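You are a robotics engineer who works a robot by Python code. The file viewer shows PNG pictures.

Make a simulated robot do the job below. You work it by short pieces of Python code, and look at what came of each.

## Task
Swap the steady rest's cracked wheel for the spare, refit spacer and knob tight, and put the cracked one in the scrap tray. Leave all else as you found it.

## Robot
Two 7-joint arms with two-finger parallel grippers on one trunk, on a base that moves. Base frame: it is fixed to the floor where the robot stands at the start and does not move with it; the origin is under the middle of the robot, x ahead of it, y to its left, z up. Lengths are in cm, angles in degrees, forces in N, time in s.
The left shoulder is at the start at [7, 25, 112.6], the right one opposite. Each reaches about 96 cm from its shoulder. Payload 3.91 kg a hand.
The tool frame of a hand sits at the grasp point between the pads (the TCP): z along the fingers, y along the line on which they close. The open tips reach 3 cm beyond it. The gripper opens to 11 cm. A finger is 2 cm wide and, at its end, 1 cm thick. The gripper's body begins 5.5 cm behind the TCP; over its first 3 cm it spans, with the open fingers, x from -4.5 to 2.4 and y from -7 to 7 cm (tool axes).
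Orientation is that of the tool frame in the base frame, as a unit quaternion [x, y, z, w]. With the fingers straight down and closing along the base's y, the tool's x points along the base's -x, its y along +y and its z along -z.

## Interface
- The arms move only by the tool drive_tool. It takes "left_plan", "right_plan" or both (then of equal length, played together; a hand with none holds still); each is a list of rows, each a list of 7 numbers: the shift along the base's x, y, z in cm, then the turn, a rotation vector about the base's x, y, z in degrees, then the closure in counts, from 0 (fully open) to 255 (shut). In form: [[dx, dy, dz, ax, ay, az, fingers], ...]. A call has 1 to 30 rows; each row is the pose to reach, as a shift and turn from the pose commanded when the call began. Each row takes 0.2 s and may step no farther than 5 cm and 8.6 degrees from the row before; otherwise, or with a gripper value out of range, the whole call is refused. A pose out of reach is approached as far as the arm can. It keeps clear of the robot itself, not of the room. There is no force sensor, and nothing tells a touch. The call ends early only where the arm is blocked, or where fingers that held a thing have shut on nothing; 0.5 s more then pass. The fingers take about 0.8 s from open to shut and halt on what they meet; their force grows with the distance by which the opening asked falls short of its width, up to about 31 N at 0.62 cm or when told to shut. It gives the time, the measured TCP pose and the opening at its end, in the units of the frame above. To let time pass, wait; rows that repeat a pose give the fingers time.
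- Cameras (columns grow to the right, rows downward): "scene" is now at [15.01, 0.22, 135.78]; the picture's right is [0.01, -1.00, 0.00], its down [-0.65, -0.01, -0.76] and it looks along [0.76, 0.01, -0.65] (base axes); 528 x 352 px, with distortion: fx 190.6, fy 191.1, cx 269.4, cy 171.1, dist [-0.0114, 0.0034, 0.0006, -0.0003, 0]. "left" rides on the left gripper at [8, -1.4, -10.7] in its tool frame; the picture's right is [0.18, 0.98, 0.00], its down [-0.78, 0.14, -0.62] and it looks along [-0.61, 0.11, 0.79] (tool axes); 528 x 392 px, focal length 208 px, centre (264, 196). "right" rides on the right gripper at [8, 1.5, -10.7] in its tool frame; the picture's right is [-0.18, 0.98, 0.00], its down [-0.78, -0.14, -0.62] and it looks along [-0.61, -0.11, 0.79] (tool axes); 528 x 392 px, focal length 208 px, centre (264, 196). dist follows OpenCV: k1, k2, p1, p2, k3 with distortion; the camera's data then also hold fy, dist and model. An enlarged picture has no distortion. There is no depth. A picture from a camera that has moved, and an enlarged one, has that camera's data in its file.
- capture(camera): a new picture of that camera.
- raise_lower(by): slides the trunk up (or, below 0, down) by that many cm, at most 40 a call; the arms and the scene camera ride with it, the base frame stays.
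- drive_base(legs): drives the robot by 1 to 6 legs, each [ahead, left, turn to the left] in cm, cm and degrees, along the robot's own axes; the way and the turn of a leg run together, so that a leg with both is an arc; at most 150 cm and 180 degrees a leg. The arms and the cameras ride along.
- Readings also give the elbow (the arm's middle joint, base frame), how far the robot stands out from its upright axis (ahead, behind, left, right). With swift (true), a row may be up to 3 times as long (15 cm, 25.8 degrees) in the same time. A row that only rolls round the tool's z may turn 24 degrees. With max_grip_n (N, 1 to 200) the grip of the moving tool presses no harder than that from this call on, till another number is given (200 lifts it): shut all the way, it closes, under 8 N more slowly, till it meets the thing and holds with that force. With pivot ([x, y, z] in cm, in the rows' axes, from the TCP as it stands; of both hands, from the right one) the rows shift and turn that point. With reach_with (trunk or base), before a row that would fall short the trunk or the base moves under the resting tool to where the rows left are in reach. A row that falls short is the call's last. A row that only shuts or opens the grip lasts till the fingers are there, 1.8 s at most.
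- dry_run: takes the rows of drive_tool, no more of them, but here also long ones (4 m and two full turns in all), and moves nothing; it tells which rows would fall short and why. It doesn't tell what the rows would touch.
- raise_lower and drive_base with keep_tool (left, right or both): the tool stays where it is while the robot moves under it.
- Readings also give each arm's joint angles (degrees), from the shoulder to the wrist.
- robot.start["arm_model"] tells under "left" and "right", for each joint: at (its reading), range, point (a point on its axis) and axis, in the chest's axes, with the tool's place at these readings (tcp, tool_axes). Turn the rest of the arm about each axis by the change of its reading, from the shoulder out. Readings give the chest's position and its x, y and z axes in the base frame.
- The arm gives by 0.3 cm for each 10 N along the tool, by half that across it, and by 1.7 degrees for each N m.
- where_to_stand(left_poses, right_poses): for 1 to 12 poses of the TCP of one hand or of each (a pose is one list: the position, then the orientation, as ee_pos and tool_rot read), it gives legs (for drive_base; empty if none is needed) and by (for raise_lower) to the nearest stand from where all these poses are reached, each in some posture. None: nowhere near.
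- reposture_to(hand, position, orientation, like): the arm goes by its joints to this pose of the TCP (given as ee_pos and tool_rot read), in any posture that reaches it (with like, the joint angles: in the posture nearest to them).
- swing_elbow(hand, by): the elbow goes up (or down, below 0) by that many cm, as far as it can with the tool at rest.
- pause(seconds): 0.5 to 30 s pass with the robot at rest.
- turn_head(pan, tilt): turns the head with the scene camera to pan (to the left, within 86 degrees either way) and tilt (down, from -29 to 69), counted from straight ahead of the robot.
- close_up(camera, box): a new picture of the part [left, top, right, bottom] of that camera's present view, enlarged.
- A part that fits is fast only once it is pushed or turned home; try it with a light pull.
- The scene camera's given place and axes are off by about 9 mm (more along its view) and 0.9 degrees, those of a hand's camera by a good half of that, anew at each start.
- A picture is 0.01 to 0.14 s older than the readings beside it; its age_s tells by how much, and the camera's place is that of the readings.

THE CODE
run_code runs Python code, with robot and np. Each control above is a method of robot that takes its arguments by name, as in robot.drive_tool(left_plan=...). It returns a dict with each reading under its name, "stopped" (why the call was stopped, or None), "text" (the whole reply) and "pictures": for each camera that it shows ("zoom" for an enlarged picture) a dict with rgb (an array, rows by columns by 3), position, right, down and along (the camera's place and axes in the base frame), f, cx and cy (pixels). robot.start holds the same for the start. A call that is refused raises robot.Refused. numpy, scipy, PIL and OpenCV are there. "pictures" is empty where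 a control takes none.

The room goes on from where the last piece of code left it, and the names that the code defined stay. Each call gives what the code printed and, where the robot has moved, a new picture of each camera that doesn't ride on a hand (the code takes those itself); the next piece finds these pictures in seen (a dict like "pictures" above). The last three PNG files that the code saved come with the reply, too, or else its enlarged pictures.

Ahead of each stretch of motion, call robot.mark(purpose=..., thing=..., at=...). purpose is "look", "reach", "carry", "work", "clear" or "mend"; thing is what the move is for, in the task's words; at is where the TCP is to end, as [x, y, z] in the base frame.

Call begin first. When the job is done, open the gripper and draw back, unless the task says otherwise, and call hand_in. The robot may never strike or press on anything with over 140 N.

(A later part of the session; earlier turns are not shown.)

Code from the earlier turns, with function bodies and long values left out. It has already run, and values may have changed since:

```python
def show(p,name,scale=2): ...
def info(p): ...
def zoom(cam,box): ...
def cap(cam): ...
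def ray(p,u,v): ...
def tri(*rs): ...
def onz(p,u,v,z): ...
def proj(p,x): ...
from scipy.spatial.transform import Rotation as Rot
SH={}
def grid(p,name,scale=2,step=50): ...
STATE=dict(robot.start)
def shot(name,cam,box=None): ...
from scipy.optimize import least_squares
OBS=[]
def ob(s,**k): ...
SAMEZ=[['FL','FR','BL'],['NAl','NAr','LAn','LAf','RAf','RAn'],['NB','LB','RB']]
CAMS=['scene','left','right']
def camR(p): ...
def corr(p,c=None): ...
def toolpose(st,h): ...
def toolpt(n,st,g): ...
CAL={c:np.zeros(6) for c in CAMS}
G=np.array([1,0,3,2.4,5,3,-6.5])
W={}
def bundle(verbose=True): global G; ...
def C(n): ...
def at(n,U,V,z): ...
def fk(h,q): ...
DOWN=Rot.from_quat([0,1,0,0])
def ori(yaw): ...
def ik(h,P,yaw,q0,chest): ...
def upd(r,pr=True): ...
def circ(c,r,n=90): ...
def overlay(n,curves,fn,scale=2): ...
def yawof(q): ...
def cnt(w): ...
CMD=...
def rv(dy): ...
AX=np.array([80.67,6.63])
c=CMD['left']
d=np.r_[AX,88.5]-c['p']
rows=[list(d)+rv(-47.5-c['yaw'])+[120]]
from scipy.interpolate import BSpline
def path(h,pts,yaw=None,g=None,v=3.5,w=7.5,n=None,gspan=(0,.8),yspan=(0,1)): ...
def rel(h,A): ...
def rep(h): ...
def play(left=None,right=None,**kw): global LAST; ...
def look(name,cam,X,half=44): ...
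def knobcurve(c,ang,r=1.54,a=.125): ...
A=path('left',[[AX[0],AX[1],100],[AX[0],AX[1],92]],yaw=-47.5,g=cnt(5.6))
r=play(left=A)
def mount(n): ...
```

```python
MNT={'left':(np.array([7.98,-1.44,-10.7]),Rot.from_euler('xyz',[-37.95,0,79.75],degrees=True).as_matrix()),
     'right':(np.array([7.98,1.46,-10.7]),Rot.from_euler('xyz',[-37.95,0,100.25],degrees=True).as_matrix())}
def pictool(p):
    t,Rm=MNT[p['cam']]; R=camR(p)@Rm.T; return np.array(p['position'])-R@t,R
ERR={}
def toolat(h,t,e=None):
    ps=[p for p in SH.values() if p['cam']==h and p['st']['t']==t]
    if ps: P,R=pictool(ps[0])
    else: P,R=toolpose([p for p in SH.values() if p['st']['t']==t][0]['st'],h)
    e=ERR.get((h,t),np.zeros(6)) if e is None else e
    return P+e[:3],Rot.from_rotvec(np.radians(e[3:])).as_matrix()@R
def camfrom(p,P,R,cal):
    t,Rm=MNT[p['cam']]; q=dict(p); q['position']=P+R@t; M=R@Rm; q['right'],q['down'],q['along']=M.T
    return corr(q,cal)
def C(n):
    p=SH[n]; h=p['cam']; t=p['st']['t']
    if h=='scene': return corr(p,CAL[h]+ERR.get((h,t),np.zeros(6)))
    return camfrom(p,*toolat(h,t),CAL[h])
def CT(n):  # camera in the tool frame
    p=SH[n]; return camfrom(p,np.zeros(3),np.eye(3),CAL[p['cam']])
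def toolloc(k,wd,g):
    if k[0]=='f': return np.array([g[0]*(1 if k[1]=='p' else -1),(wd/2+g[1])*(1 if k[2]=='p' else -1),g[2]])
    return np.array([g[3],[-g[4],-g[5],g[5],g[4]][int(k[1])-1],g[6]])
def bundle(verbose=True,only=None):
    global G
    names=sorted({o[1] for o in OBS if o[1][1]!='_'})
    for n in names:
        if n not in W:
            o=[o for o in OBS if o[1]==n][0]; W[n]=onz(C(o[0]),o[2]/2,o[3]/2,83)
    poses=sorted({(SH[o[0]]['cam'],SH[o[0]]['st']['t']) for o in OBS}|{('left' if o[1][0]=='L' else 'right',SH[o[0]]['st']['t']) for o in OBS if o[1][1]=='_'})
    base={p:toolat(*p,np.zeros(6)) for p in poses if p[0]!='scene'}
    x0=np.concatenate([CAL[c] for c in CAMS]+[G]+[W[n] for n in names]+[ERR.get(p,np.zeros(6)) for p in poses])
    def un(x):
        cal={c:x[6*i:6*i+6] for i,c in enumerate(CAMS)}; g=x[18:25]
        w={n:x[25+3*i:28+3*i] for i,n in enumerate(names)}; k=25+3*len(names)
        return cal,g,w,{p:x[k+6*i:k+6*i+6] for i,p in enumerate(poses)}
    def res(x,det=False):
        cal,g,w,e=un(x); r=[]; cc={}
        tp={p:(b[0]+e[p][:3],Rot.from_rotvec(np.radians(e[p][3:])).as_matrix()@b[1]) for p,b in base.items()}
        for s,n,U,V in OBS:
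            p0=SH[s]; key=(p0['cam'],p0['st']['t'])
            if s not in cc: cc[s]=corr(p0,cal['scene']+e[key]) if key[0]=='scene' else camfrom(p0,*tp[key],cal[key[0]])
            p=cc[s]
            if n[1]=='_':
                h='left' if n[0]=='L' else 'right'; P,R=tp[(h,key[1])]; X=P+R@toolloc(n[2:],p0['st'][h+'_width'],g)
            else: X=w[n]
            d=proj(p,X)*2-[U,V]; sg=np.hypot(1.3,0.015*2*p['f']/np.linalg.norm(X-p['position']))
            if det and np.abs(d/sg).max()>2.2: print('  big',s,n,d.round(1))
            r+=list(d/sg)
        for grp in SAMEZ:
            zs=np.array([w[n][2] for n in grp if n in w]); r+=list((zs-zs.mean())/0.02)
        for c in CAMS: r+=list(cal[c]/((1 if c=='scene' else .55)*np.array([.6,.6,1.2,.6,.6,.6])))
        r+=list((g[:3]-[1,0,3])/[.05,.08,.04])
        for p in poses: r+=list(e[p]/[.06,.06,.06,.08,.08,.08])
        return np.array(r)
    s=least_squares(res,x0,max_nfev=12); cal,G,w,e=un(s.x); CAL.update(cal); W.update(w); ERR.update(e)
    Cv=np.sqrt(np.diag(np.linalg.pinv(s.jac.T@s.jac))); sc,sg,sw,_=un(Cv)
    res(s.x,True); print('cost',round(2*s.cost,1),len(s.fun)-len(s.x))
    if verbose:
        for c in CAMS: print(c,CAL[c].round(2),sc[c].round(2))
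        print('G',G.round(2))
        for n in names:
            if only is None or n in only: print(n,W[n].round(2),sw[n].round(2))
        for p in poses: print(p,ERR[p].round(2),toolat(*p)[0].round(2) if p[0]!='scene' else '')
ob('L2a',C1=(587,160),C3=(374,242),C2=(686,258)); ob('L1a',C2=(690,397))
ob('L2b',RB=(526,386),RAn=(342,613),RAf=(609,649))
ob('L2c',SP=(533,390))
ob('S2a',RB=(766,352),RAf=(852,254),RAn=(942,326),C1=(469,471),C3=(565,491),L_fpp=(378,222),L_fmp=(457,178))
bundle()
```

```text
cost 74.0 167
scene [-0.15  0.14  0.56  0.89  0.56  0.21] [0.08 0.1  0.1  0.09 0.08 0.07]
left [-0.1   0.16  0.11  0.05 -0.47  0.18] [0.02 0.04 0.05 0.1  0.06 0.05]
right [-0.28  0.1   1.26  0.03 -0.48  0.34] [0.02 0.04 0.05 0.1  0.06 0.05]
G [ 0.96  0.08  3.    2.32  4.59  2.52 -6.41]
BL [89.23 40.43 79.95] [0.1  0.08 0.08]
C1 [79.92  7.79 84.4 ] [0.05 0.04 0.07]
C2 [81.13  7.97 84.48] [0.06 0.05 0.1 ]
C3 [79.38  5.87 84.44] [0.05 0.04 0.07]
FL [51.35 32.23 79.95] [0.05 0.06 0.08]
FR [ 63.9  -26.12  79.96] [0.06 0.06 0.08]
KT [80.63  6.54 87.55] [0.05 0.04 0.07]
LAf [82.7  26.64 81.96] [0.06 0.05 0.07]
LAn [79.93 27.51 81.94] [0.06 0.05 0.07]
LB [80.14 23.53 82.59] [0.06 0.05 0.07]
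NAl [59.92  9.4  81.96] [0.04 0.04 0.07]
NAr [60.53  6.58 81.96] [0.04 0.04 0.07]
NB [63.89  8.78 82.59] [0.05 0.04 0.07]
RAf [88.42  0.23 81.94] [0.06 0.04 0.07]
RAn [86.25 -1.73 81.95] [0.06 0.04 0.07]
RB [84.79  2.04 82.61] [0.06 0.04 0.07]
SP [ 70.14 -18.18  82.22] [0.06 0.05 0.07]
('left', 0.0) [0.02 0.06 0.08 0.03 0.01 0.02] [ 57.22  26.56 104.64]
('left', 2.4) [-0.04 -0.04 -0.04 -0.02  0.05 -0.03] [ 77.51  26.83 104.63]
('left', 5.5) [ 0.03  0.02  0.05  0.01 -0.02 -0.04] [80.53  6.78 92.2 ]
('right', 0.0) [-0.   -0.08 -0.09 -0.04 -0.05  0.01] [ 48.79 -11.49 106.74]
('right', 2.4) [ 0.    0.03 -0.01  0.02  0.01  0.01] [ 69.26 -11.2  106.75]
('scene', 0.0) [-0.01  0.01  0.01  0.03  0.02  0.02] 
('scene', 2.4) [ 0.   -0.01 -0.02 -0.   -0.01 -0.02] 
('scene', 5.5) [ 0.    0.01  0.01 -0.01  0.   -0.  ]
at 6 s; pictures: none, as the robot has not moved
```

```python
from scipy.ndimage import map_coordinates, gaussian_filter, gaussian_filter1d
def fitcirc(p,c,r,span=.15,arcs=None,it=3,thr=.3,pr=True):
    """edge-fit a horizontal circle (frame of camera p) near centre c, radius r"""
    im=gaussian_filter(p['rgb'].astype(float),(0.8,0.8,0)); c=np.array(c,float)
    a=np.radians(np.arange(0,360,3.)) if arcs is None else np.radians(np.concatenate([np.arange(x,y,2.) for x,y in arcs]))
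    for k in range(it):
        s=np.linspace(-span,span,61); D=np.stack([np.cos(a),np.sin(a),0*a],1)
        X=c+D[:,None,:]*(r+s)[None,:,None]; uv=proj(p,X.reshape(-1,3))-.5
        V=np.stack([map_coordinates(im[...,j],[uv[:,1],uv[:,0]],order=1,mode='nearest') for j in range(3)],-1).reshape(len(a),61,3)
        gr=gaussian_filter1d(np.linalg.norm(np.gradient(V,axis=1),axis=2),1.5,axis=1); j=gr.argmax(1); st=gr.max(1)
        ok=(j>1)&(j<59)&(st>thr*np.percentile(st,80)); E=X[np.arange(len(a)),j][ok][:,:2]
        f=least_squares(lambda x:np.linalg.norm(E-x[:2],axis=1)-x[2],np.r_[c[:2],r],loss='cauchy',f_scale=.01)
        c[:2]=f.x[:2]; r=f.x[2]; span=max(span*.6,.06)
    if pr: print('c',c.round(3),'r',round(r,3),'n',ok.sum(),'med',np.median(np.abs(f.fun)).round(4))
    return c,r
for n in ('L2a','L1a','S1a','S2a'):
    print(n); fitcirc(C(n),[80.68,6.55,84.4],1.5)
c,_=fitcirc(C('L2a'),[80.68,6.55,84.4],2.4,arcs=[(40,230)])
overlay('L2a',[knobcurve([80.69,6.55,87.55],12.5),knobcurve([80.69,6.55,87.3],12.5,1.8,.145),circ([80.69,6.55,84.4],1.45),circ([80.69,6.55,83.3],2.92)],'a.png')
```

```text
L2a
c [80.705  6.554 84.4  ] r 1.488 n 51 med 0.0031
L1a
c [80.714  6.537 84.4  ] r 1.496 n 67 med 0.0041
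S1a
c [80.704  6.564 84.4  ] r 1.49 n 76 med 0.0067
S2a
c [80.697  6.55  84.4  ] r 1.494 n 73 med 0.0071
c [80.707  6.547 84.4  ] r 2.391 n 74 med 0.0036
at 6 s; pictures: a.png
```

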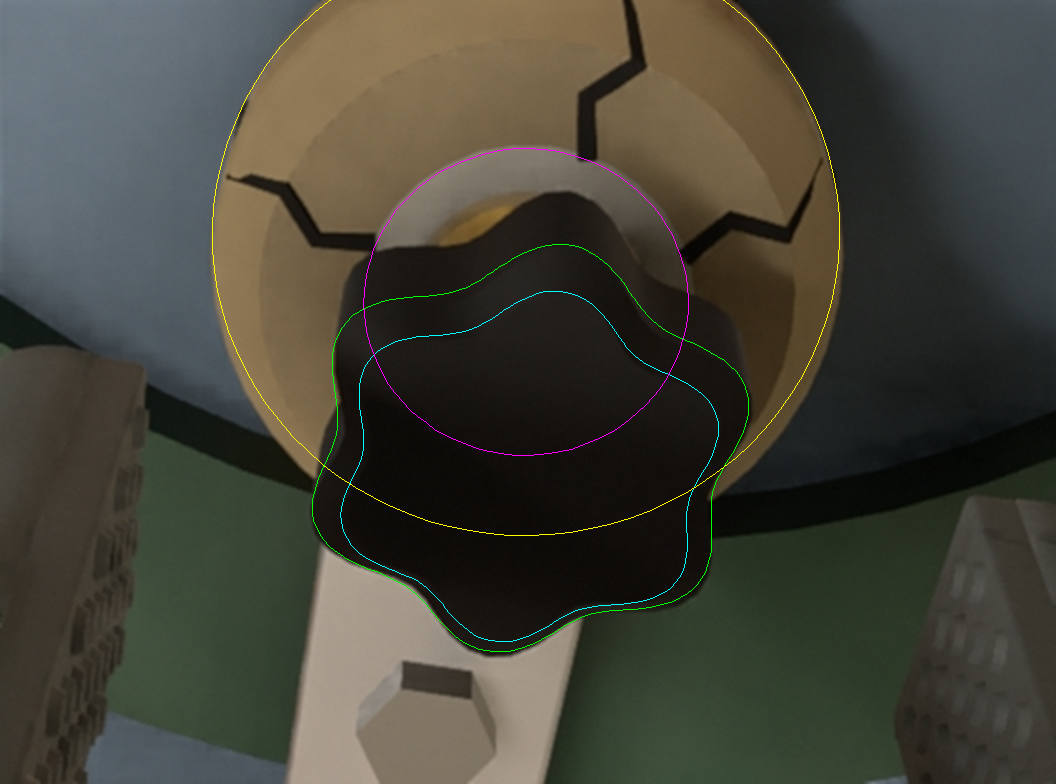

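```python
AX=np.array([80.705,6.55])
CMD['left']['p']=toolat('left',5.5)[0].copy()
A=path('left',[[*AX,88.5]],v=1.6)
A.append(np.r_[A[-1][:4],255])
r=play(left=A)
shot('L3','left'); P,R=pictool(SH['L3']); print(P.round(2),yawof(Rot.from_matrix(R).as_quat()).round(2))
look('L3a','left',[*AX,86],70); show(SH['L3a'],'a.png'); fitcirc(C('L3a'),[*AX,84.4],1.5)
look('S3a','scene',[*AX,86],30); show(SH['S3a'],'b.png');fitcirc(C('S3a'),[*AX,84.4],1.5)
```

```text
left t 7.4 cmd [80.7   6.55 88.5 ] -47.5 meas [80.89, 6.43, 88.45] dyaw 0.11 tilt [0.26 0.01] w 3.41 q [82.9, 24.2, -87.6, 91.7, -96.6, 89.9, -160.1] stop None
[80.83  6.39 88.5 ] [-47.26   0.28   0.02]
c [80.703  6.518 84.4  ] r 1.491 n 54 med 0.0032
c [80.694  6.566 84.4  ] r 1.477 n 50 med 0.0114
at 7 s; pictures: scene, a.png, b.png
```

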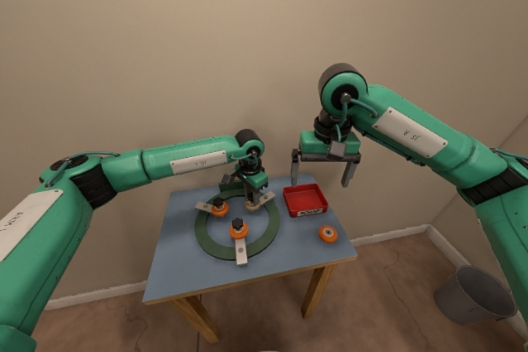

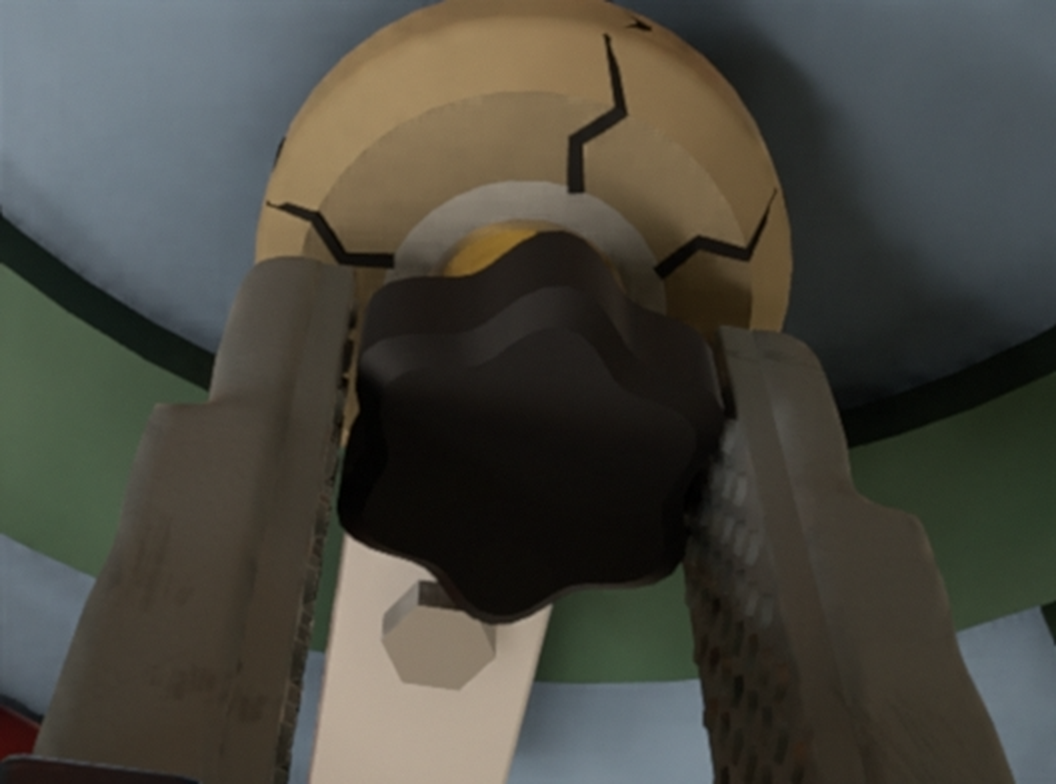

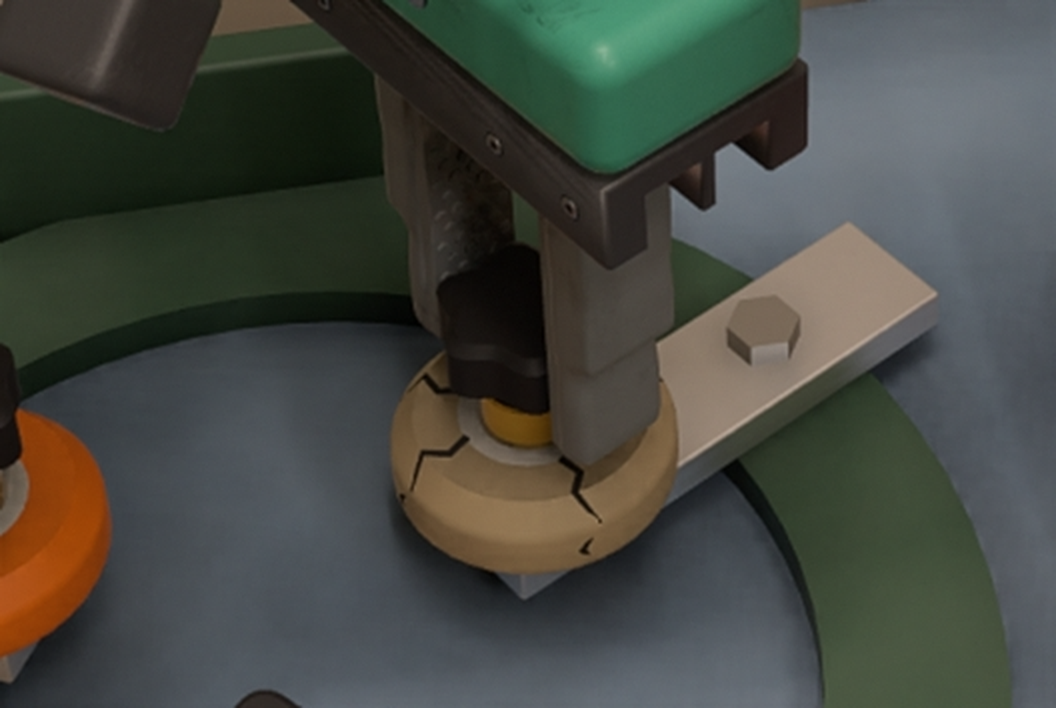

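```python
def rz(a): return Rot.from_euler('z',a,degrees=True).as_matrix()
def turn(h,deg,off=(0,0),dz=0,step=20,g=None,shift=(0,0),ramp=True):
    """roll by deg about a vertical axis that lies at TCP-off"""
    c=CMD[h]; off=np.r_[off,0.]
    n=int(np.ceil(abs(deg)/step))+(1 if ramp else 0); wts=np.ones(n)
    if ramp: wts[0]=wts[-1]=.5
    s=np.cumsum(wts)/wts.sum()
    return [np.r_[c['p']-off+rz(deg*u)@off+np.r_[shift,dz]*u,c['yaw']+deg*u,c['g'] if g is None else g] for u in s]
c,_=fitcirc(CT('L3a'),[0.18,0,4.1],1.5)
CMD['left']['p']=np.array([80.83,6.42,88.5])
robot.mark(purpose='work',thing='knob (unscrew)',at=[AX[0],AX[1],88.6])
A=turn('left',60,off=CMD['left']['p'][:2]-AX,dz=0.02,step=12)
try: r=play(left=A)
except robot.Refused as e:
    print('refused',e)
    r=play(left=turn('left',60,off=CMD['left']['p'][:2]-AX,dz=0.02,step=8.4))
def chk(k,h='left',z=86,half=70):
    n=h[0].upper()+k; look(n,h,[*AX,z],half); show(SH[n],'a.png'); P,R=pictool(SH[n]); print('pic tcp',P.round(2),yawof(Rot.from_matrix(R).as_quat()).round(2))
    look('S'+k,'scene',[*AX,z],44); show(SH['S'+k],'b.png')
chk('4'); fitcirc(C('L4'),[*AX,84.4],1.5); fitcirc(CT('L4'),[0.18,0,4.1],1.5)
overlay('S4',[W[k] for k in('RB','RAf','RAn','LB','C1','C3')],'b.png')
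```

```text
c [ 0.163 -0.007  4.1  ] r 1.492 n 55 med 0.0021
left t 9.1 cmd [80.88  6.59 88.52] 12.5 meas [80.88, 6.55, 88.54] dyaw 0.36 tilt [-0.01  0.11] w 3.41 q [81.2, 24.4, -85.3, 91.9, -98.1, 91.3, -100.4] stop None
pic tcp [80.75  6.55 88.42] [12.65  0.12  0.06]
c [80.532  6.491 84.4  ] r 1.486 n 56 med 0.0035
c [ 0.181 -0.009  4.1  ] r 1.49 n 55 med 0.0036
at 9 s; pictures: scene, a.png, b.png
```

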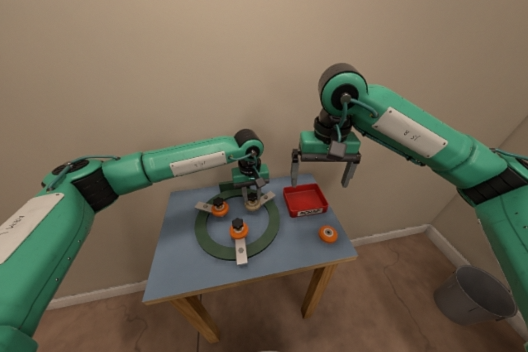

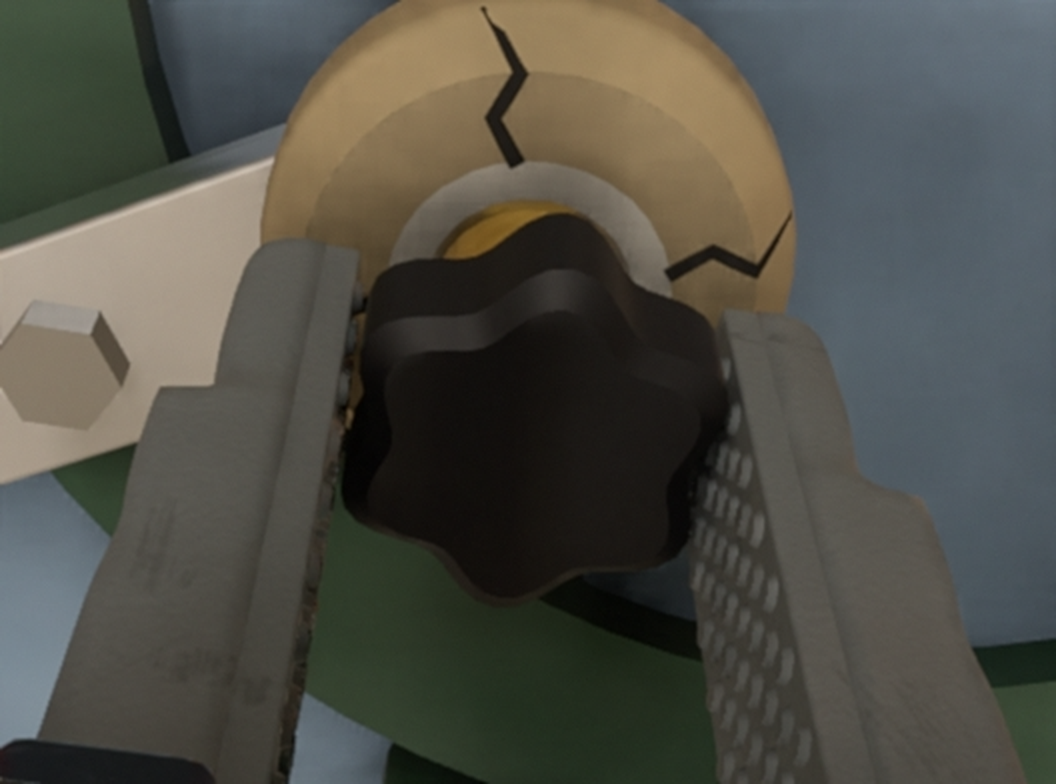

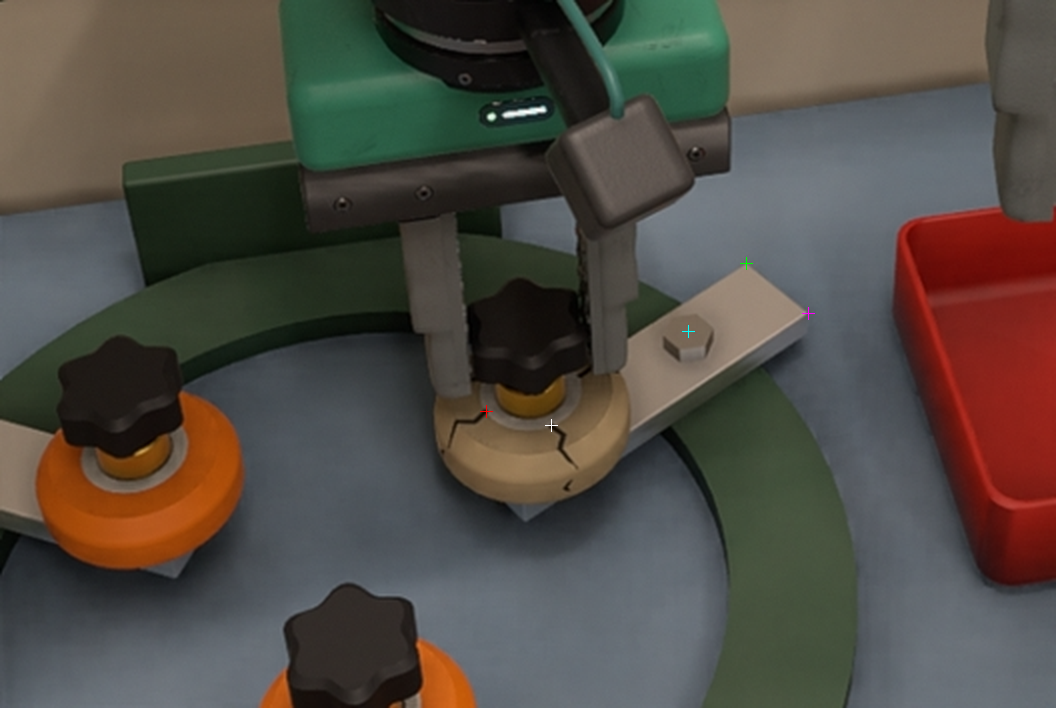

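```python
r=play(left=turn('left',240,off=CMD['left']['p'][:2]-AX,dz=0.13,step=20))
chk('5'); fitcirc(C('L5'),[*AX,84.4],1.5); fitcirc(CT('L5'),[0.25,0,4.1],1.5)
overlay('S5',[W[k] for k in('RB','RAf','RAn','LB','C1','C3')],'b.png')
overlay('L5',[toolat('left',STATE['t'])[0]+knobcurve([.17,0,.95],0)@toolat('left',STATE['t'])[1].T],'a.png')
overlay('L3a',[toolat('left',7.4)[0]+knobcurve([.17,0,.95],0)@toolat('left',7.4)[1].T],'c.png')
```

```text
left t 12.1 cmd [80.65  6.38 88.65] 252.5 meas [80.62, 6.36, 88.64] dyaw 0.0 tilt [0.09 0.07] w 3.41 q [70.7, 22.2, -70.8, 92.3, -108.1, 101.8, 137.5] stop None
pic tcp [80.73  6.3  88.5 ] [-107.54    0.13    0.08]
c [80.789  6.513 84.4  ] r 1.485 n 57 med 0.0038
c [ 0.224 -0.018  4.1  ] r 1.481 n 58 med 0.0047
at 12 s; pictures: scene, b.png, a.png, c.png
```

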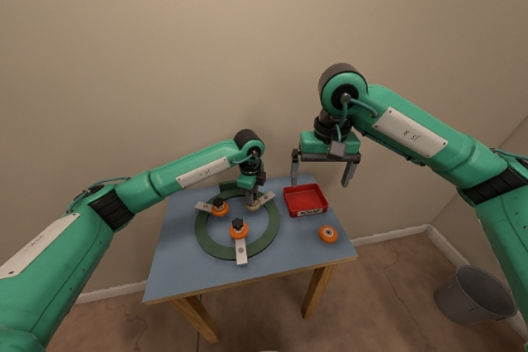

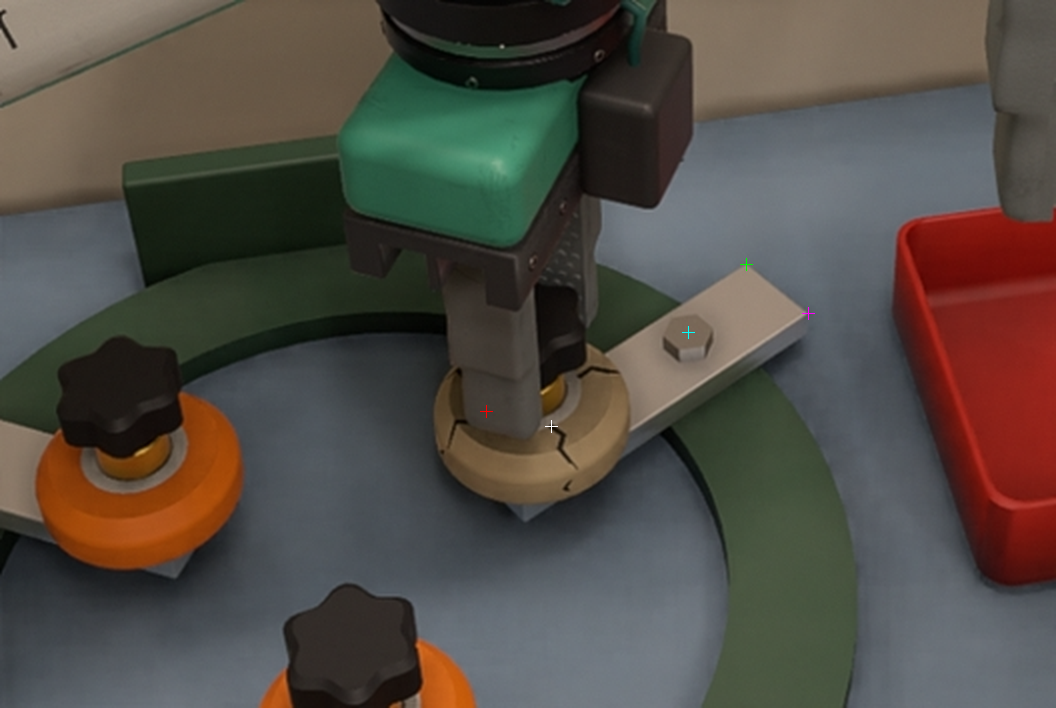

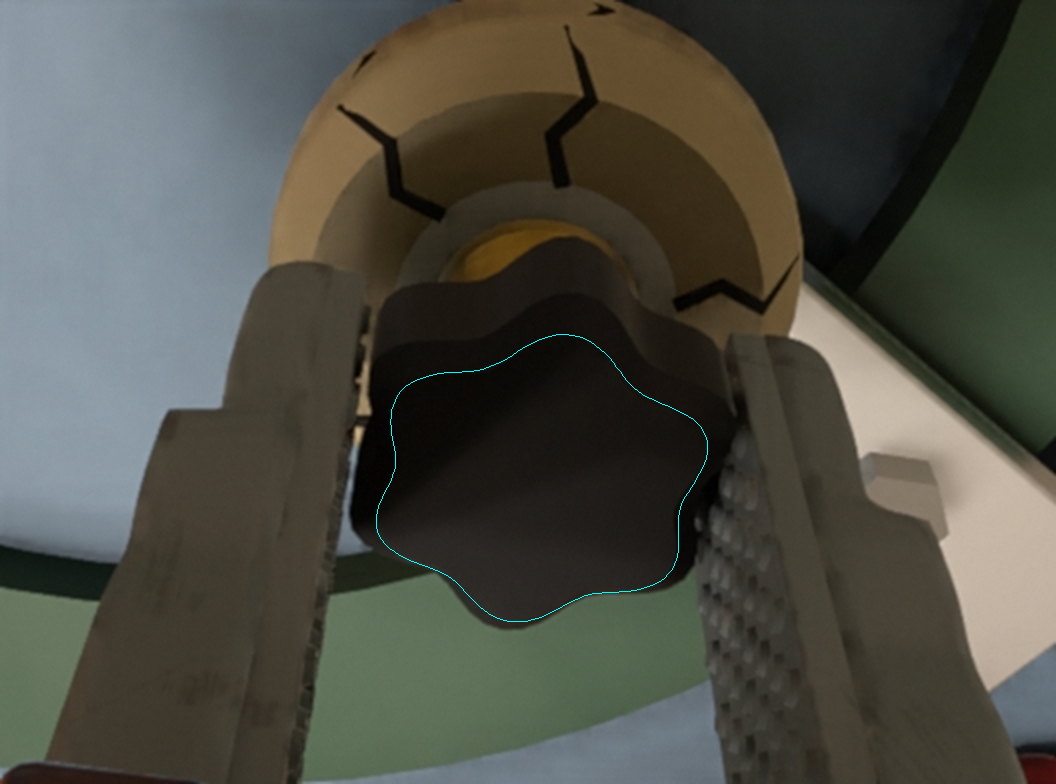

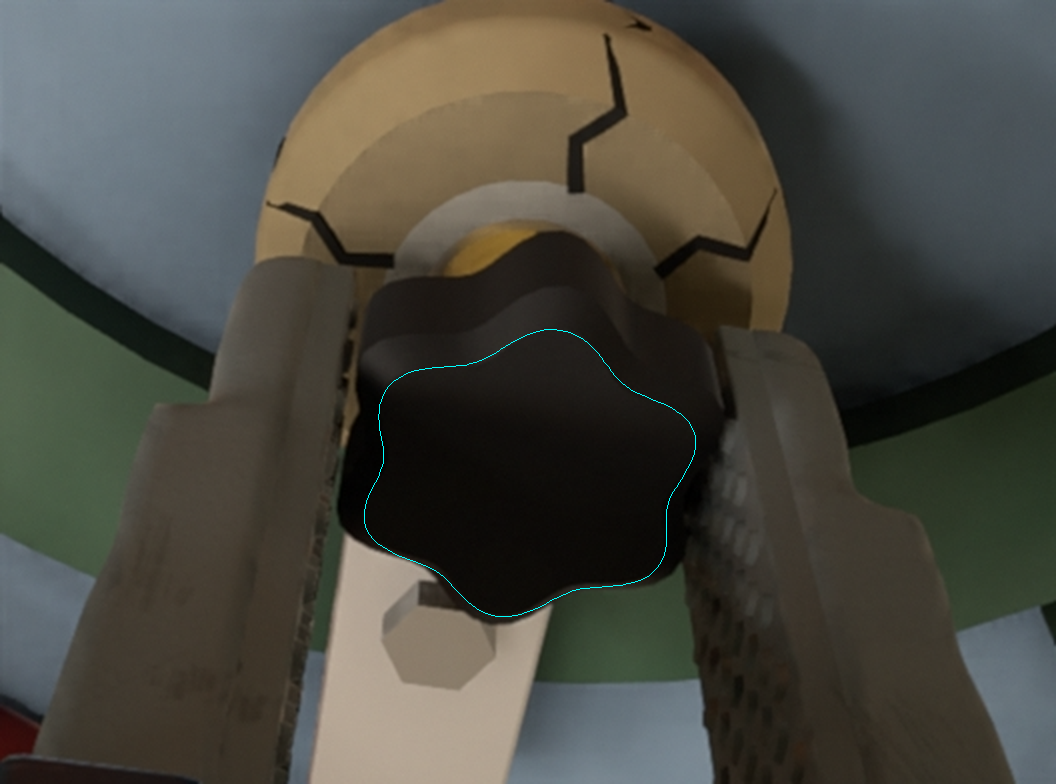

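```python
def grip(h,g): c=CMD[h]; return [np.r_[c['p'],c['yaw'],g]]
def windback(h,deg,to,wopen=4.9):
    c=dict(CMD[h]); g=cnt(wopen); d=np.array(to)-c['p']
    A=grip(h,g)+turn(h,deg,dz=d[2],shift=d[:2],step=23.5,g=g); A.append(np.r_[A[-1][:4],255]); return A
def ringtool(n):
    shot(n,'left',[200,125,340,229]); c,r=fitcirc(CT(n),[RX[0],RX[1],4.1],1.49,span=.25,pr=False); c2,r2=fitcirc(CT(n),c,2.39,arcs=[(-70,70)],span=.1,pr=False)
    RX[:]=c[:2]; print(n,'ring in tool',c.round(3),round(r,3),c2.round(3),round(r2,3),'pic',pictool(SH[n])[0].round(2))
RX=[0.05,0]
r=play(left=windback('left',-300,[*AX,88.6])); ringtool('L6')
r=play(left=turn('left',300,dz=0.3,step=22)); RX[0]+=.08; ringtool('L7')
show(SH['L6'],'a.png'); show(SH['L7'],'b.png')
```

```text
left t 16.6 cmd [80.7   6.55 88.6 ] -47.5 meas [80.78, 6.6, 88.55] dyaw -0.15 tilt [ 0.27 -0.24] w 3.41 q [83.1, 24.5, -87.8, 92.1, -96.3, 89.5, -160.4] stop None
L6 ring in tool [0.002 0.001 4.1  ] 1.492 [0.008 0.001 4.1  ] 2.383 pic [80.83  6.54 88.47]
left t 20.0 cmd [80.7   6.55 88.9 ] 252.5 meas [80.79, 6.49, 88.64] dyaw 0.25 tilt [ 0.16 -0.02] w 3.41 q [71.3, 22.5, -71.4, 92.4, -107.5, 101.5, 137.8] stop None
L7 ring in tool [ 0.062 -0.013  4.1  ] 1.477 [ 0.061 -0.011  4.1  ] 2.361 pic [80.84  6.49 88.57]
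at 20 s; pictures: scene, a.png, b.png
```

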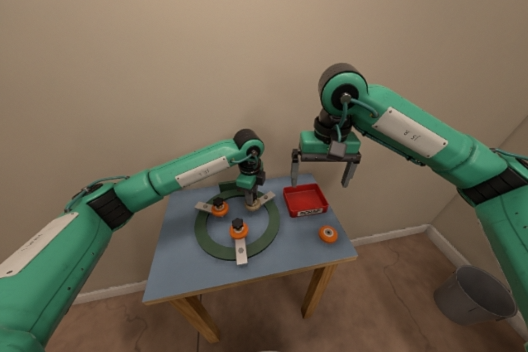

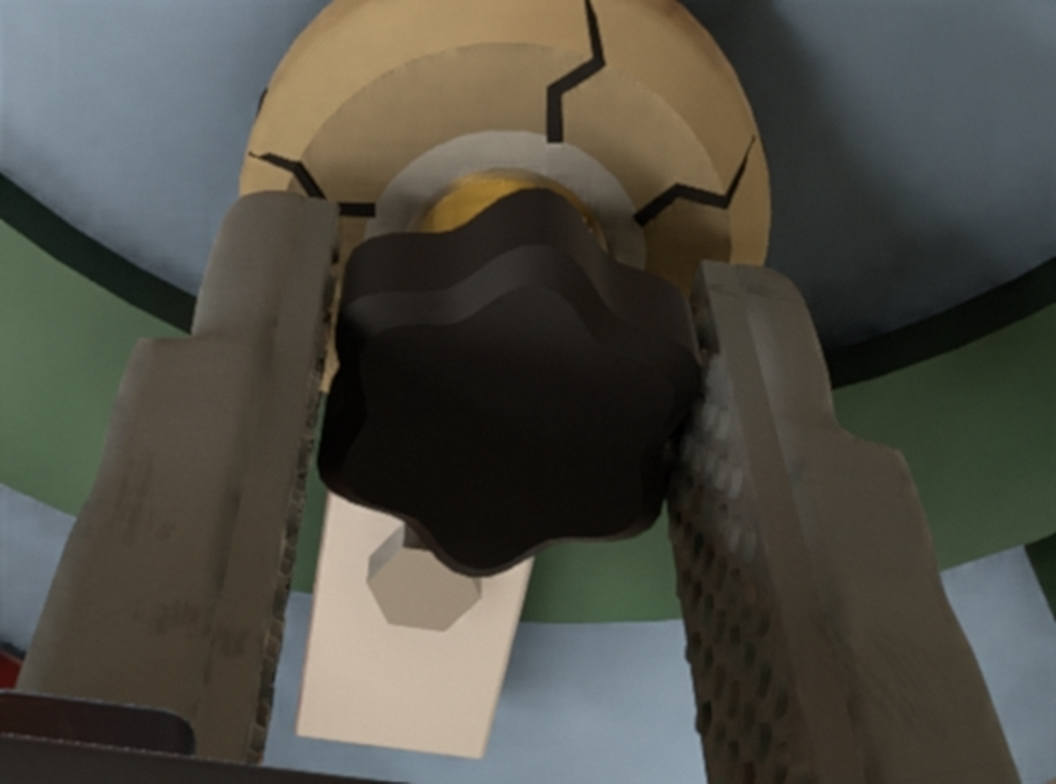

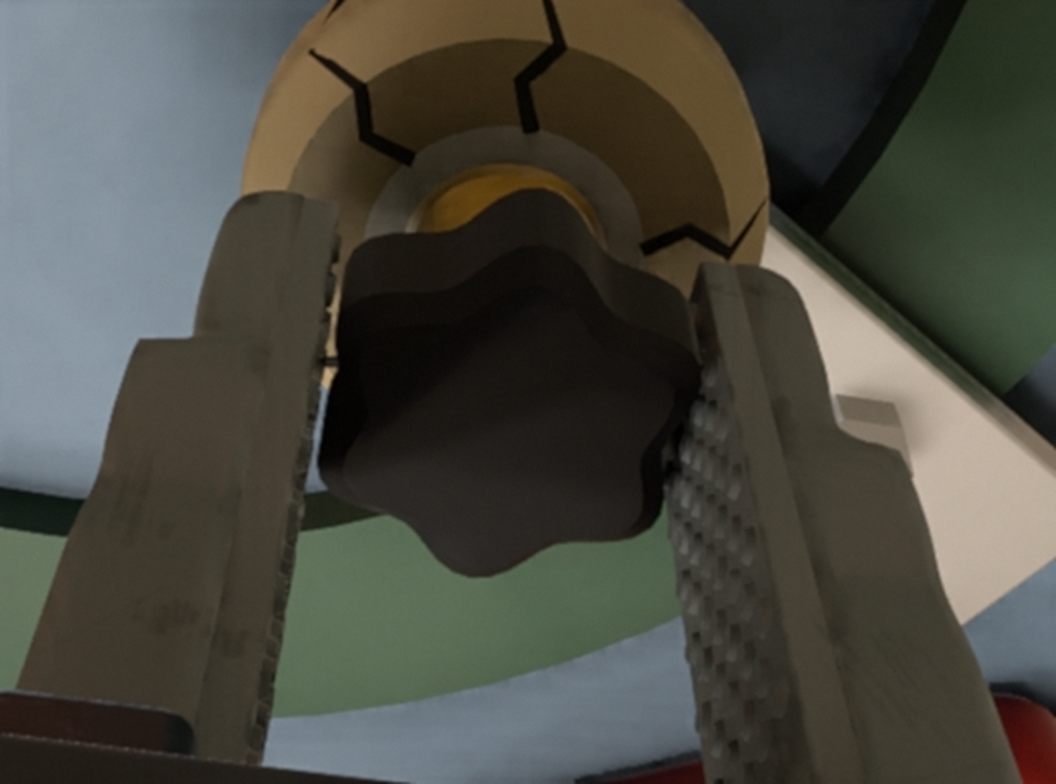

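```python
NST=2
def stroke():
    global NST
    RX[:]=[0.055*(NST-1),0]
    r=play(left=windback('left',-300,[*AX,88.5+.104*NST+.03])); ringtool(f'Lu{NST}a'); x0=RX[0]
    if r['stopped'] or abs(STATE['left_width']-3.41)>.12: return True
    r=play(left=turn('left',300,dz=0.32,step=22)); RX[0]+=.1; ringtool(f'Lu{NST}b')
    show(SH[f'Lu{NST}a'],'a.png'); show(SH[f'Lu{NST}b'],'b.png'); NST+=1
    print('stroke',NST,'rise',round((RX[0]-x0)/.53,3))
    return bool(r['stopped']) or abs(RX[0]-x0-.057)>.035
for i in range(3):
    if stroke(): print('changed'); break
```

```text
left t 24.5 cmd [80.7   6.55 88.74] -47.5 meas [80.75, 6.5, 88.64] dyaw -0.04 tilt [ 0.21 -0.09] w 3.41 q [83.3, 24.6, -87.9, 92.4, -96.4, 89.5, -160.1] stop None
Lu2a ring in tool [ 0.025 -0.014  4.1  ] 1.48 [ 0.019 -0.012  4.1  ] 2.375 pic [80.69  6.52 88.66]
left t 27.9 cmd [80.7   6.55 89.06] 252.5 meas [80.7, 6.64, 88.6] dyaw 0.09 tilt [ 0.07 -0.09] w 3.41 q [71.8, 22.7, -72.0, 92.5, -107.0, 101.0, 137.9] stop None
Lu2b ring in tool [ 0.08  -0.028  4.1  ] 1.47 [ 0.079 -0.026  4.1  ] 2.349 pic [80.75  6.63 88.69]
stroke 3 rise 0.103
left t 32.0 cmd [80.7   6.55 88.84] -47.5 meas [80.8, 6.51, 88.72] dyaw -0.04 tilt [ 0.01 -0.26] w 3.41 q [83.3, 24.4, -87.8, 92.0, -96.1, 89.6, -160.2] stop None
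Lu3a ring in tool [ 0.213 -0.02   4.1  ] 1.467 [ 0.217 -0.019  4.1  ] 2.347 pic [80.77  6.5  88.77]
left t 35.4 cmd [80.7   6.55 89.16] 252.5 meas [80.74, 6.45, 88.84] dyaw 0.09 tilt [-0.09 -0.07] w 3.41 q [71.9, 22.7, -72.0, 92.5, -106.7, 101.0, 137.9] stop None
Lu3b ring in tool [ 0.273 -0.036  4.1  ] 1.456 [ 0.266 -0.034  4.1  ] 2.331 pic [80.86  6.46 88.86]
stroke 4 rise 0.114
left t 39.9 cmd [80.7   6.55 88.95] -47.5 meas [80.77, 6.61, 88.88] dyaw -0.04 tilt [ 0.01 -0.26] w 3.41 q [83.4, 24.5, -87.8, 92.2, -96.1, 89.6, -160.2] stop None
Lu4a ring in tool [ 0.167 -0.026  4.1  ] 1.463 [ 0.168 -0.025  4.1  ] 2.342 pic [80.73  6.44 88.8 ]
left t 43.4 cmd [80.7   6.55 89.27] 252.5 meas [80.73, 6.58, 89.14] dyaw 0.09 tilt [0.25 0.04] w 3.41 q [73.1, 22.9, -73.1, 92.7, -105.8, 100.5, 138.4] stop None
Lu4b ring in tool [ 0.391 -0.013  4.1  ] 1.429 [-2.648  1.513  4.1  ] 5.658 pic [80.7   6.52 89.21]
stroke 5 rise 0.423
changed
at 43 s; pictures: scene, a.png, b.png
```

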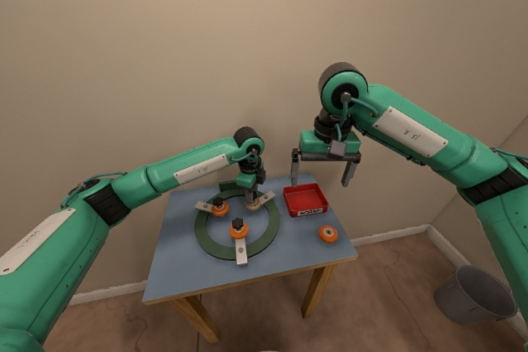

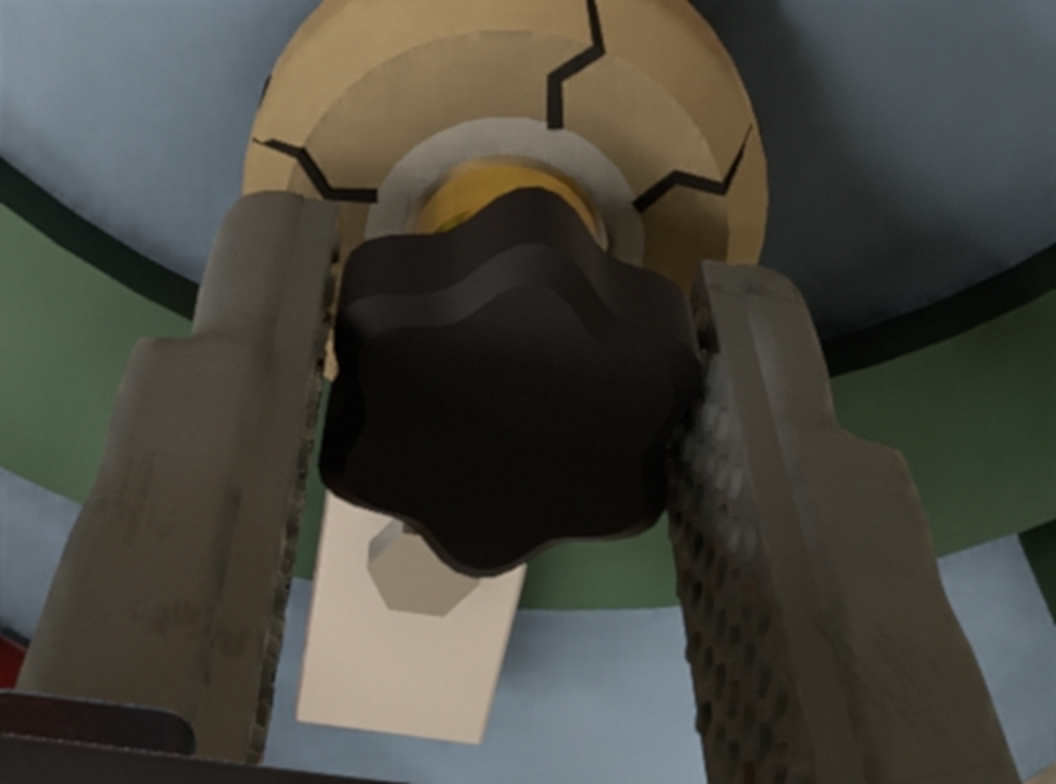

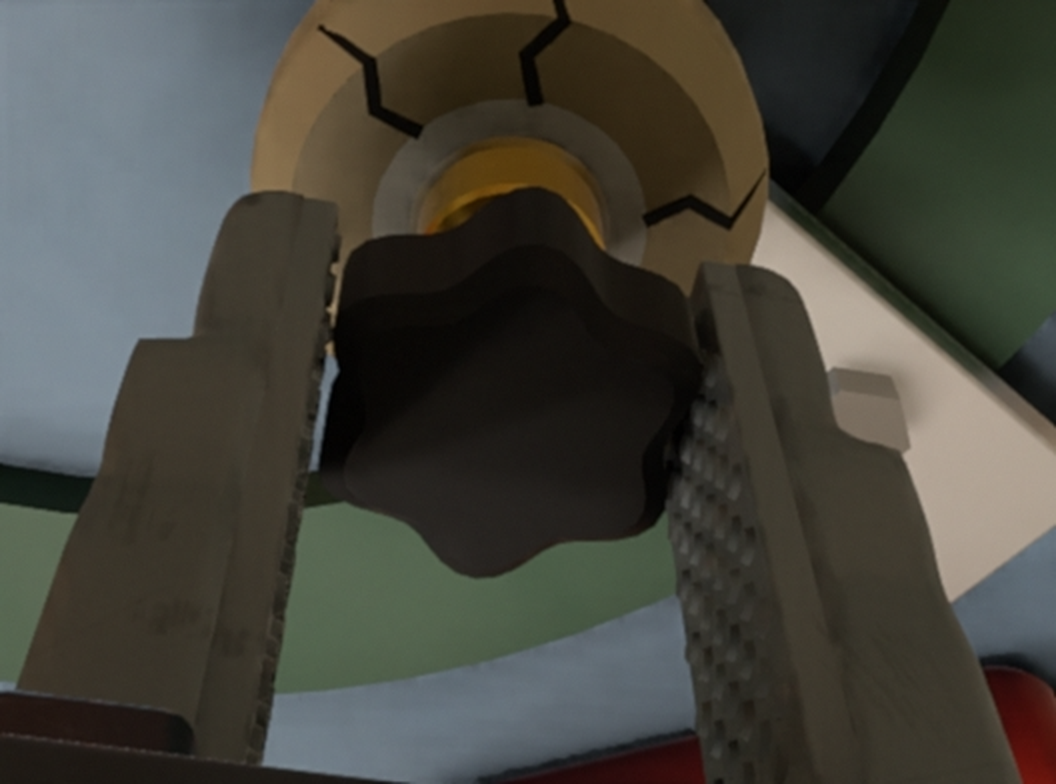

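```python
robot.mark(purpose='carry',thing='knob',at=[AX[0],AX[1],95.5])
c=CMD['left']; A=[np.r_[AX,z,c['yaw'],255] for z in (89.6,90.2,91.2,92.6,94,95,95.5)]
r=play(left=A)
look('S8','scene',[*AX,88],30); show(SH['S8'],'a.png')
look('L8','left',[*AX,85],60); show(SH['L8'],'b.png')
```

```text
left t 45.2 cmd [80.7   6.55 95.5 ] 252.5 meas [80.67, 6.49, 95.32] dyaw 0.09 tilt [ 0.3  -0.21] w 3.41 q [83.1, 23.6, -77.5, 92.8, -96.1, 100.0, 140.1] stop None
at 45 s; pictures: scene, a.png, b.png
```

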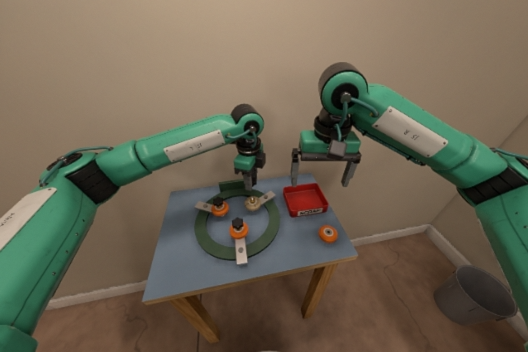

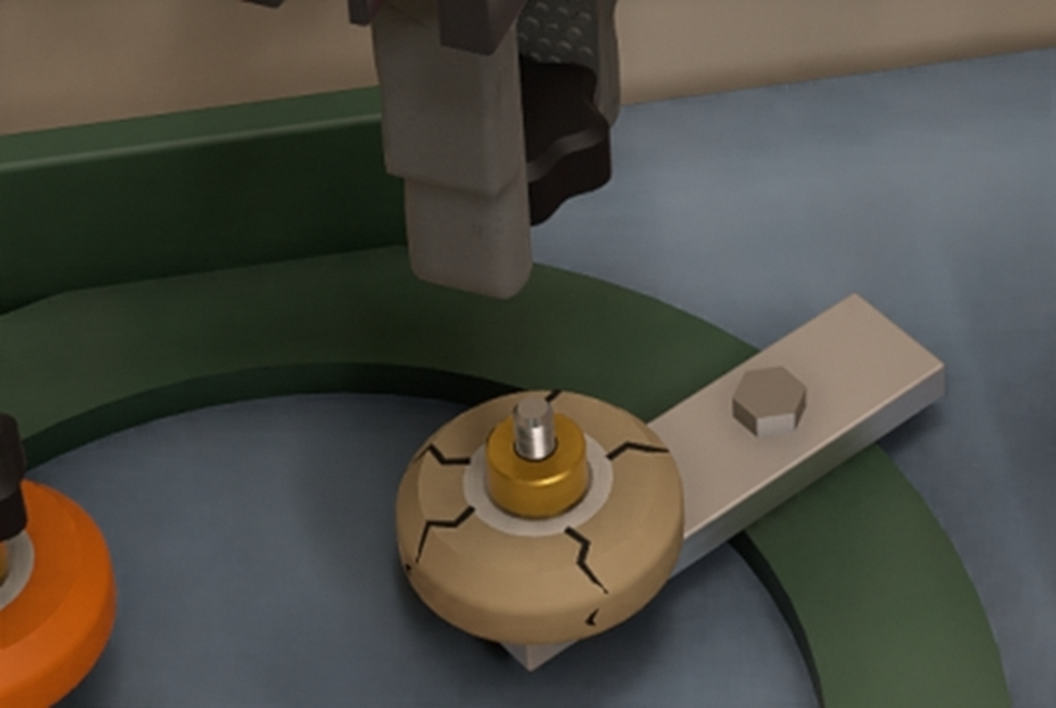

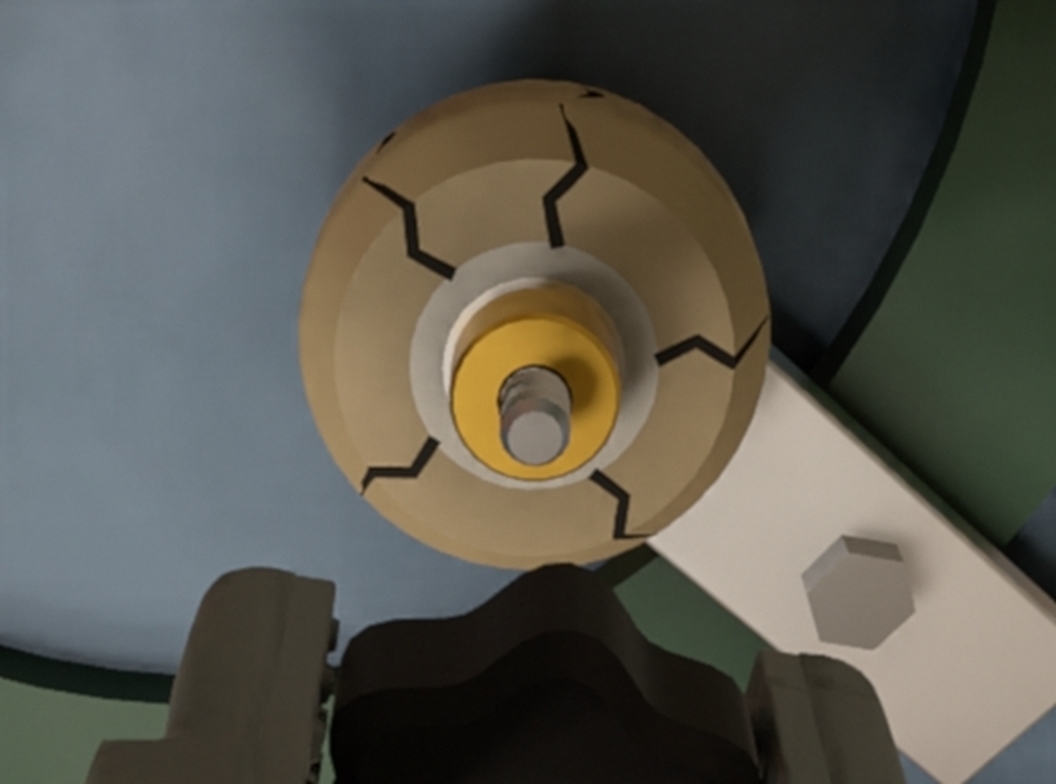

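```python
ob('L8',ST=(535,437),C2=(557,246),C1=(453,275),C3=(434,440),C4=(595,473),C5=(657,360),RB=(860,603))
ob('S8',ST=(533,408),C1=(473,509),C3=(568,529),C4=(609,457),C2=(469,462),RB=(770,391),RAf=(855,293),RAn=(945,364))
ob('L3a',C1=(576,192),C3=(393,261),C2=(659,273),RB=(438,648))
ob('L4',C3=(516,164),C1=(668,276),RB=(62,379))
ob('Lu4a',C1=(555,128),C3=(377,196),C2=(638,207),RAn=(296,720),RAf=(481,744))
ob('Lu4b',C2=(535,104),C1=(421,133),C5=(645,221))
bundle(only=['ST','C1','C2','C3','C4','C5','RB','SP'])
for n in('L8','S8'):
    fitcirc(C(n),[*AX,84.4],1.49)
    for z in (85.3,85.4,85.5): fitcirc(C(n),[*AX,z],1.0,span=.1)
for n in('R1a','L2c','Zs'):
    fitcirc(C(n),W['SP'],1.49); fitcirc(C(n),W['SP'],.44,span=.1)
```

```text
cost 95.3 218
scene [-0.13  0.13  0.55  0.86  0.56  0.23] [0.08 0.09 0.1  0.08 0.08 0.07]
left [-0.1   0.17  0.11  0.07 -0.48  0.18] [0.02 0.03 0.05 0.08 0.06 0.05]
right [-0.28  0.11  1.26  0.05 -0.5   0.34] [0.02 0.03 0.05 0.09 0.06 0.05]
G [ 0.96  0.08  3.    2.31  4.59  2.52 -6.41]
C1 [79.94  7.77 84.34] [0.03 0.02 0.06]
C2 [81.16  7.94 84.38] [0.03 0.03 0.06]
C3 [79.4   5.84 84.37] [0.03 0.02 0.06]
C4 [81.32  5.16 84.35] [0.03 0.03 0.07]
C5 [82.19  6.5  84.46] [0.03 0.11 0.25]
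RB [84.79  2.02 82.56] [0.03 0.03 0.06]
SP [ 70.14 -18.22  82.17] [0.04 0.04 0.07]
ST [80.73  6.53 86.42] [0.03 0.03 0.07]
('left', 0.0) [0.02 0.06 0.06 0.05 0.01 0.02] [ 57.22  26.56 104.62]
('left', 2.4) [-0.03 -0.04 -0.06 -0.02  0.05 -0.04] [ 77.52  26.84 104.6 ]
('left', 5.5) [ 0.03  0.    0.01  0.02 -0.01 -0.04] [80.54  6.76 92.16]
('left', 7.4) [ 0.    0.02 -0.01  0.01  0.    0.01] [80.83  6.41 88.49]
('left', 9.1) [ 0.11 -0.01  0.11 -0.02 -0.02 -0.03] [80.85  6.54 88.54]
('left', 39.9) [-0.01  0.08 -0.02  0.01 -0.    0.01] [80.72  6.51 88.78]
('left', 43.4) [-0.06 -0.    0.   -0.    0.01  0.  ] [80.64  6.52 89.22]
('left', 45.2) [-0.05 -0.02  0.02 -0.01  0.02  0.  ] [80.63  6.42 95.33]
('right', 0.0) [-0.02 -0.1  -0.1  -0.04 -0.05  0.  ] [ 48.78 -11.52 106.73]
('right', 2.4) [ 0.    0.02 -0.02  0.01  0.01  0.01] [ 69.26 -11.22 106.74]
('scene', 0.0) [-0.01  0.01 -0.    0.03  0.02  0.02] 
('scene', 2.4) [ 0.01 -0.01 -0.01 -0.   -0.01 -0.02] 
('scene', 5.5) [ 0.01  0.01  0.01 -0.01  0.   -0.01] 
('scene', 45.2) [-0.   -0.    0.01  0.   -0.    0.02] 
c [80.731  6.545 84.4  ] r 1.487 n 115 med 0.0035
c [80.73   6.528 85.3  ] r 0.995 n 81 med 0.0036
c [80.721  6.523 85.4  ] r 0.954 n 116 med 0.0062
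c [80.725  6.56  85.5  ] r 0.949 n 116 med 0.006
c [80.676  6.526 84.4  ] r 1.492 n 93 med 0.0077
c [80.699  6.516 85.3  ] r 0.99 n 85 med 0.0114
c [80.698  6.513 85.4  ] r 0.941 n 77 med 0.0161
c [80.608  6.516 85.5  ] r 0.94 n 72 med 0.015
c [ 70.158 -18.213  82.167] r 1.501 n 120 med 0.0035
c [ 70.16  -18.214  82.167] r 0.43 n 120 med 0.0021
c [ 70.148 -18.233  82.167] r 1.505 n 120 med 0.0038
c [ 70.149 -18.232  82.167] r 0.417 n 120 med 0.004
c [ 70.138 -18.204  82.167] r 1.497 n 120 med 0.0053
c [ 70.136 -18.206  82.167] r 0.423 n 120 med 0.0054
at 45 s; pictures: none, as the robot has not moved
```

```python
AX=np.array([80.715,6.53])
CMD['right']['p']=np.array([69.26,-11.24,106.74])
robot.mark(purpose='reach',thing='spacer',at=[AX[0],AX[1],87.55])
AL=path('left',[[79.5,13,98],[77,28,98]])
AR=path('right',[[AX[0]-1,AX[1]-1.5,99],[*AX,91.5]],yaw=0,g=cnt(4.0),v=3.0)
print(len(AL),len(AR))
r=play(left=AL,right=AR)
look('R9','right',[*AX,85],60); show(SH['R9'],'a.png'); print(pictool(SH['R9'])[0])
look('S9','scene',[*AX,87],30); show(SH['S9'],'b.png')
fitcirc(C('R9'),[*AX,84.37],1.49,span=.25)
```

```text
9 13
left t 49.0 cmd [77. 28. 98.] 252.5 meas [76.98, 27.93, 97.4] dyaw -0.07 tilt [ 0.14 -0.18] w 3.41 q [82.1, 52.0, -72.7, 106.4, -91.9, 102.0, 125.7] stop None
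right t 49.0 cmd [80.72  6.53 91.5 ] 0.0 meas [80.77, 6.45, 91.62] dyaw 0.23 tilt [0.23 0.12] w 4.02 q [87.6, 8.1, -88.8, 80.6, -92.5, 90.3, -107.6] stop None
[80.77649145  6.4040297  91.55792686]
c [80.741  6.56  84.37 ] r 1.49 n 110 med 0.0055
at 49 s; pictures: scene, a.png, b.png
```

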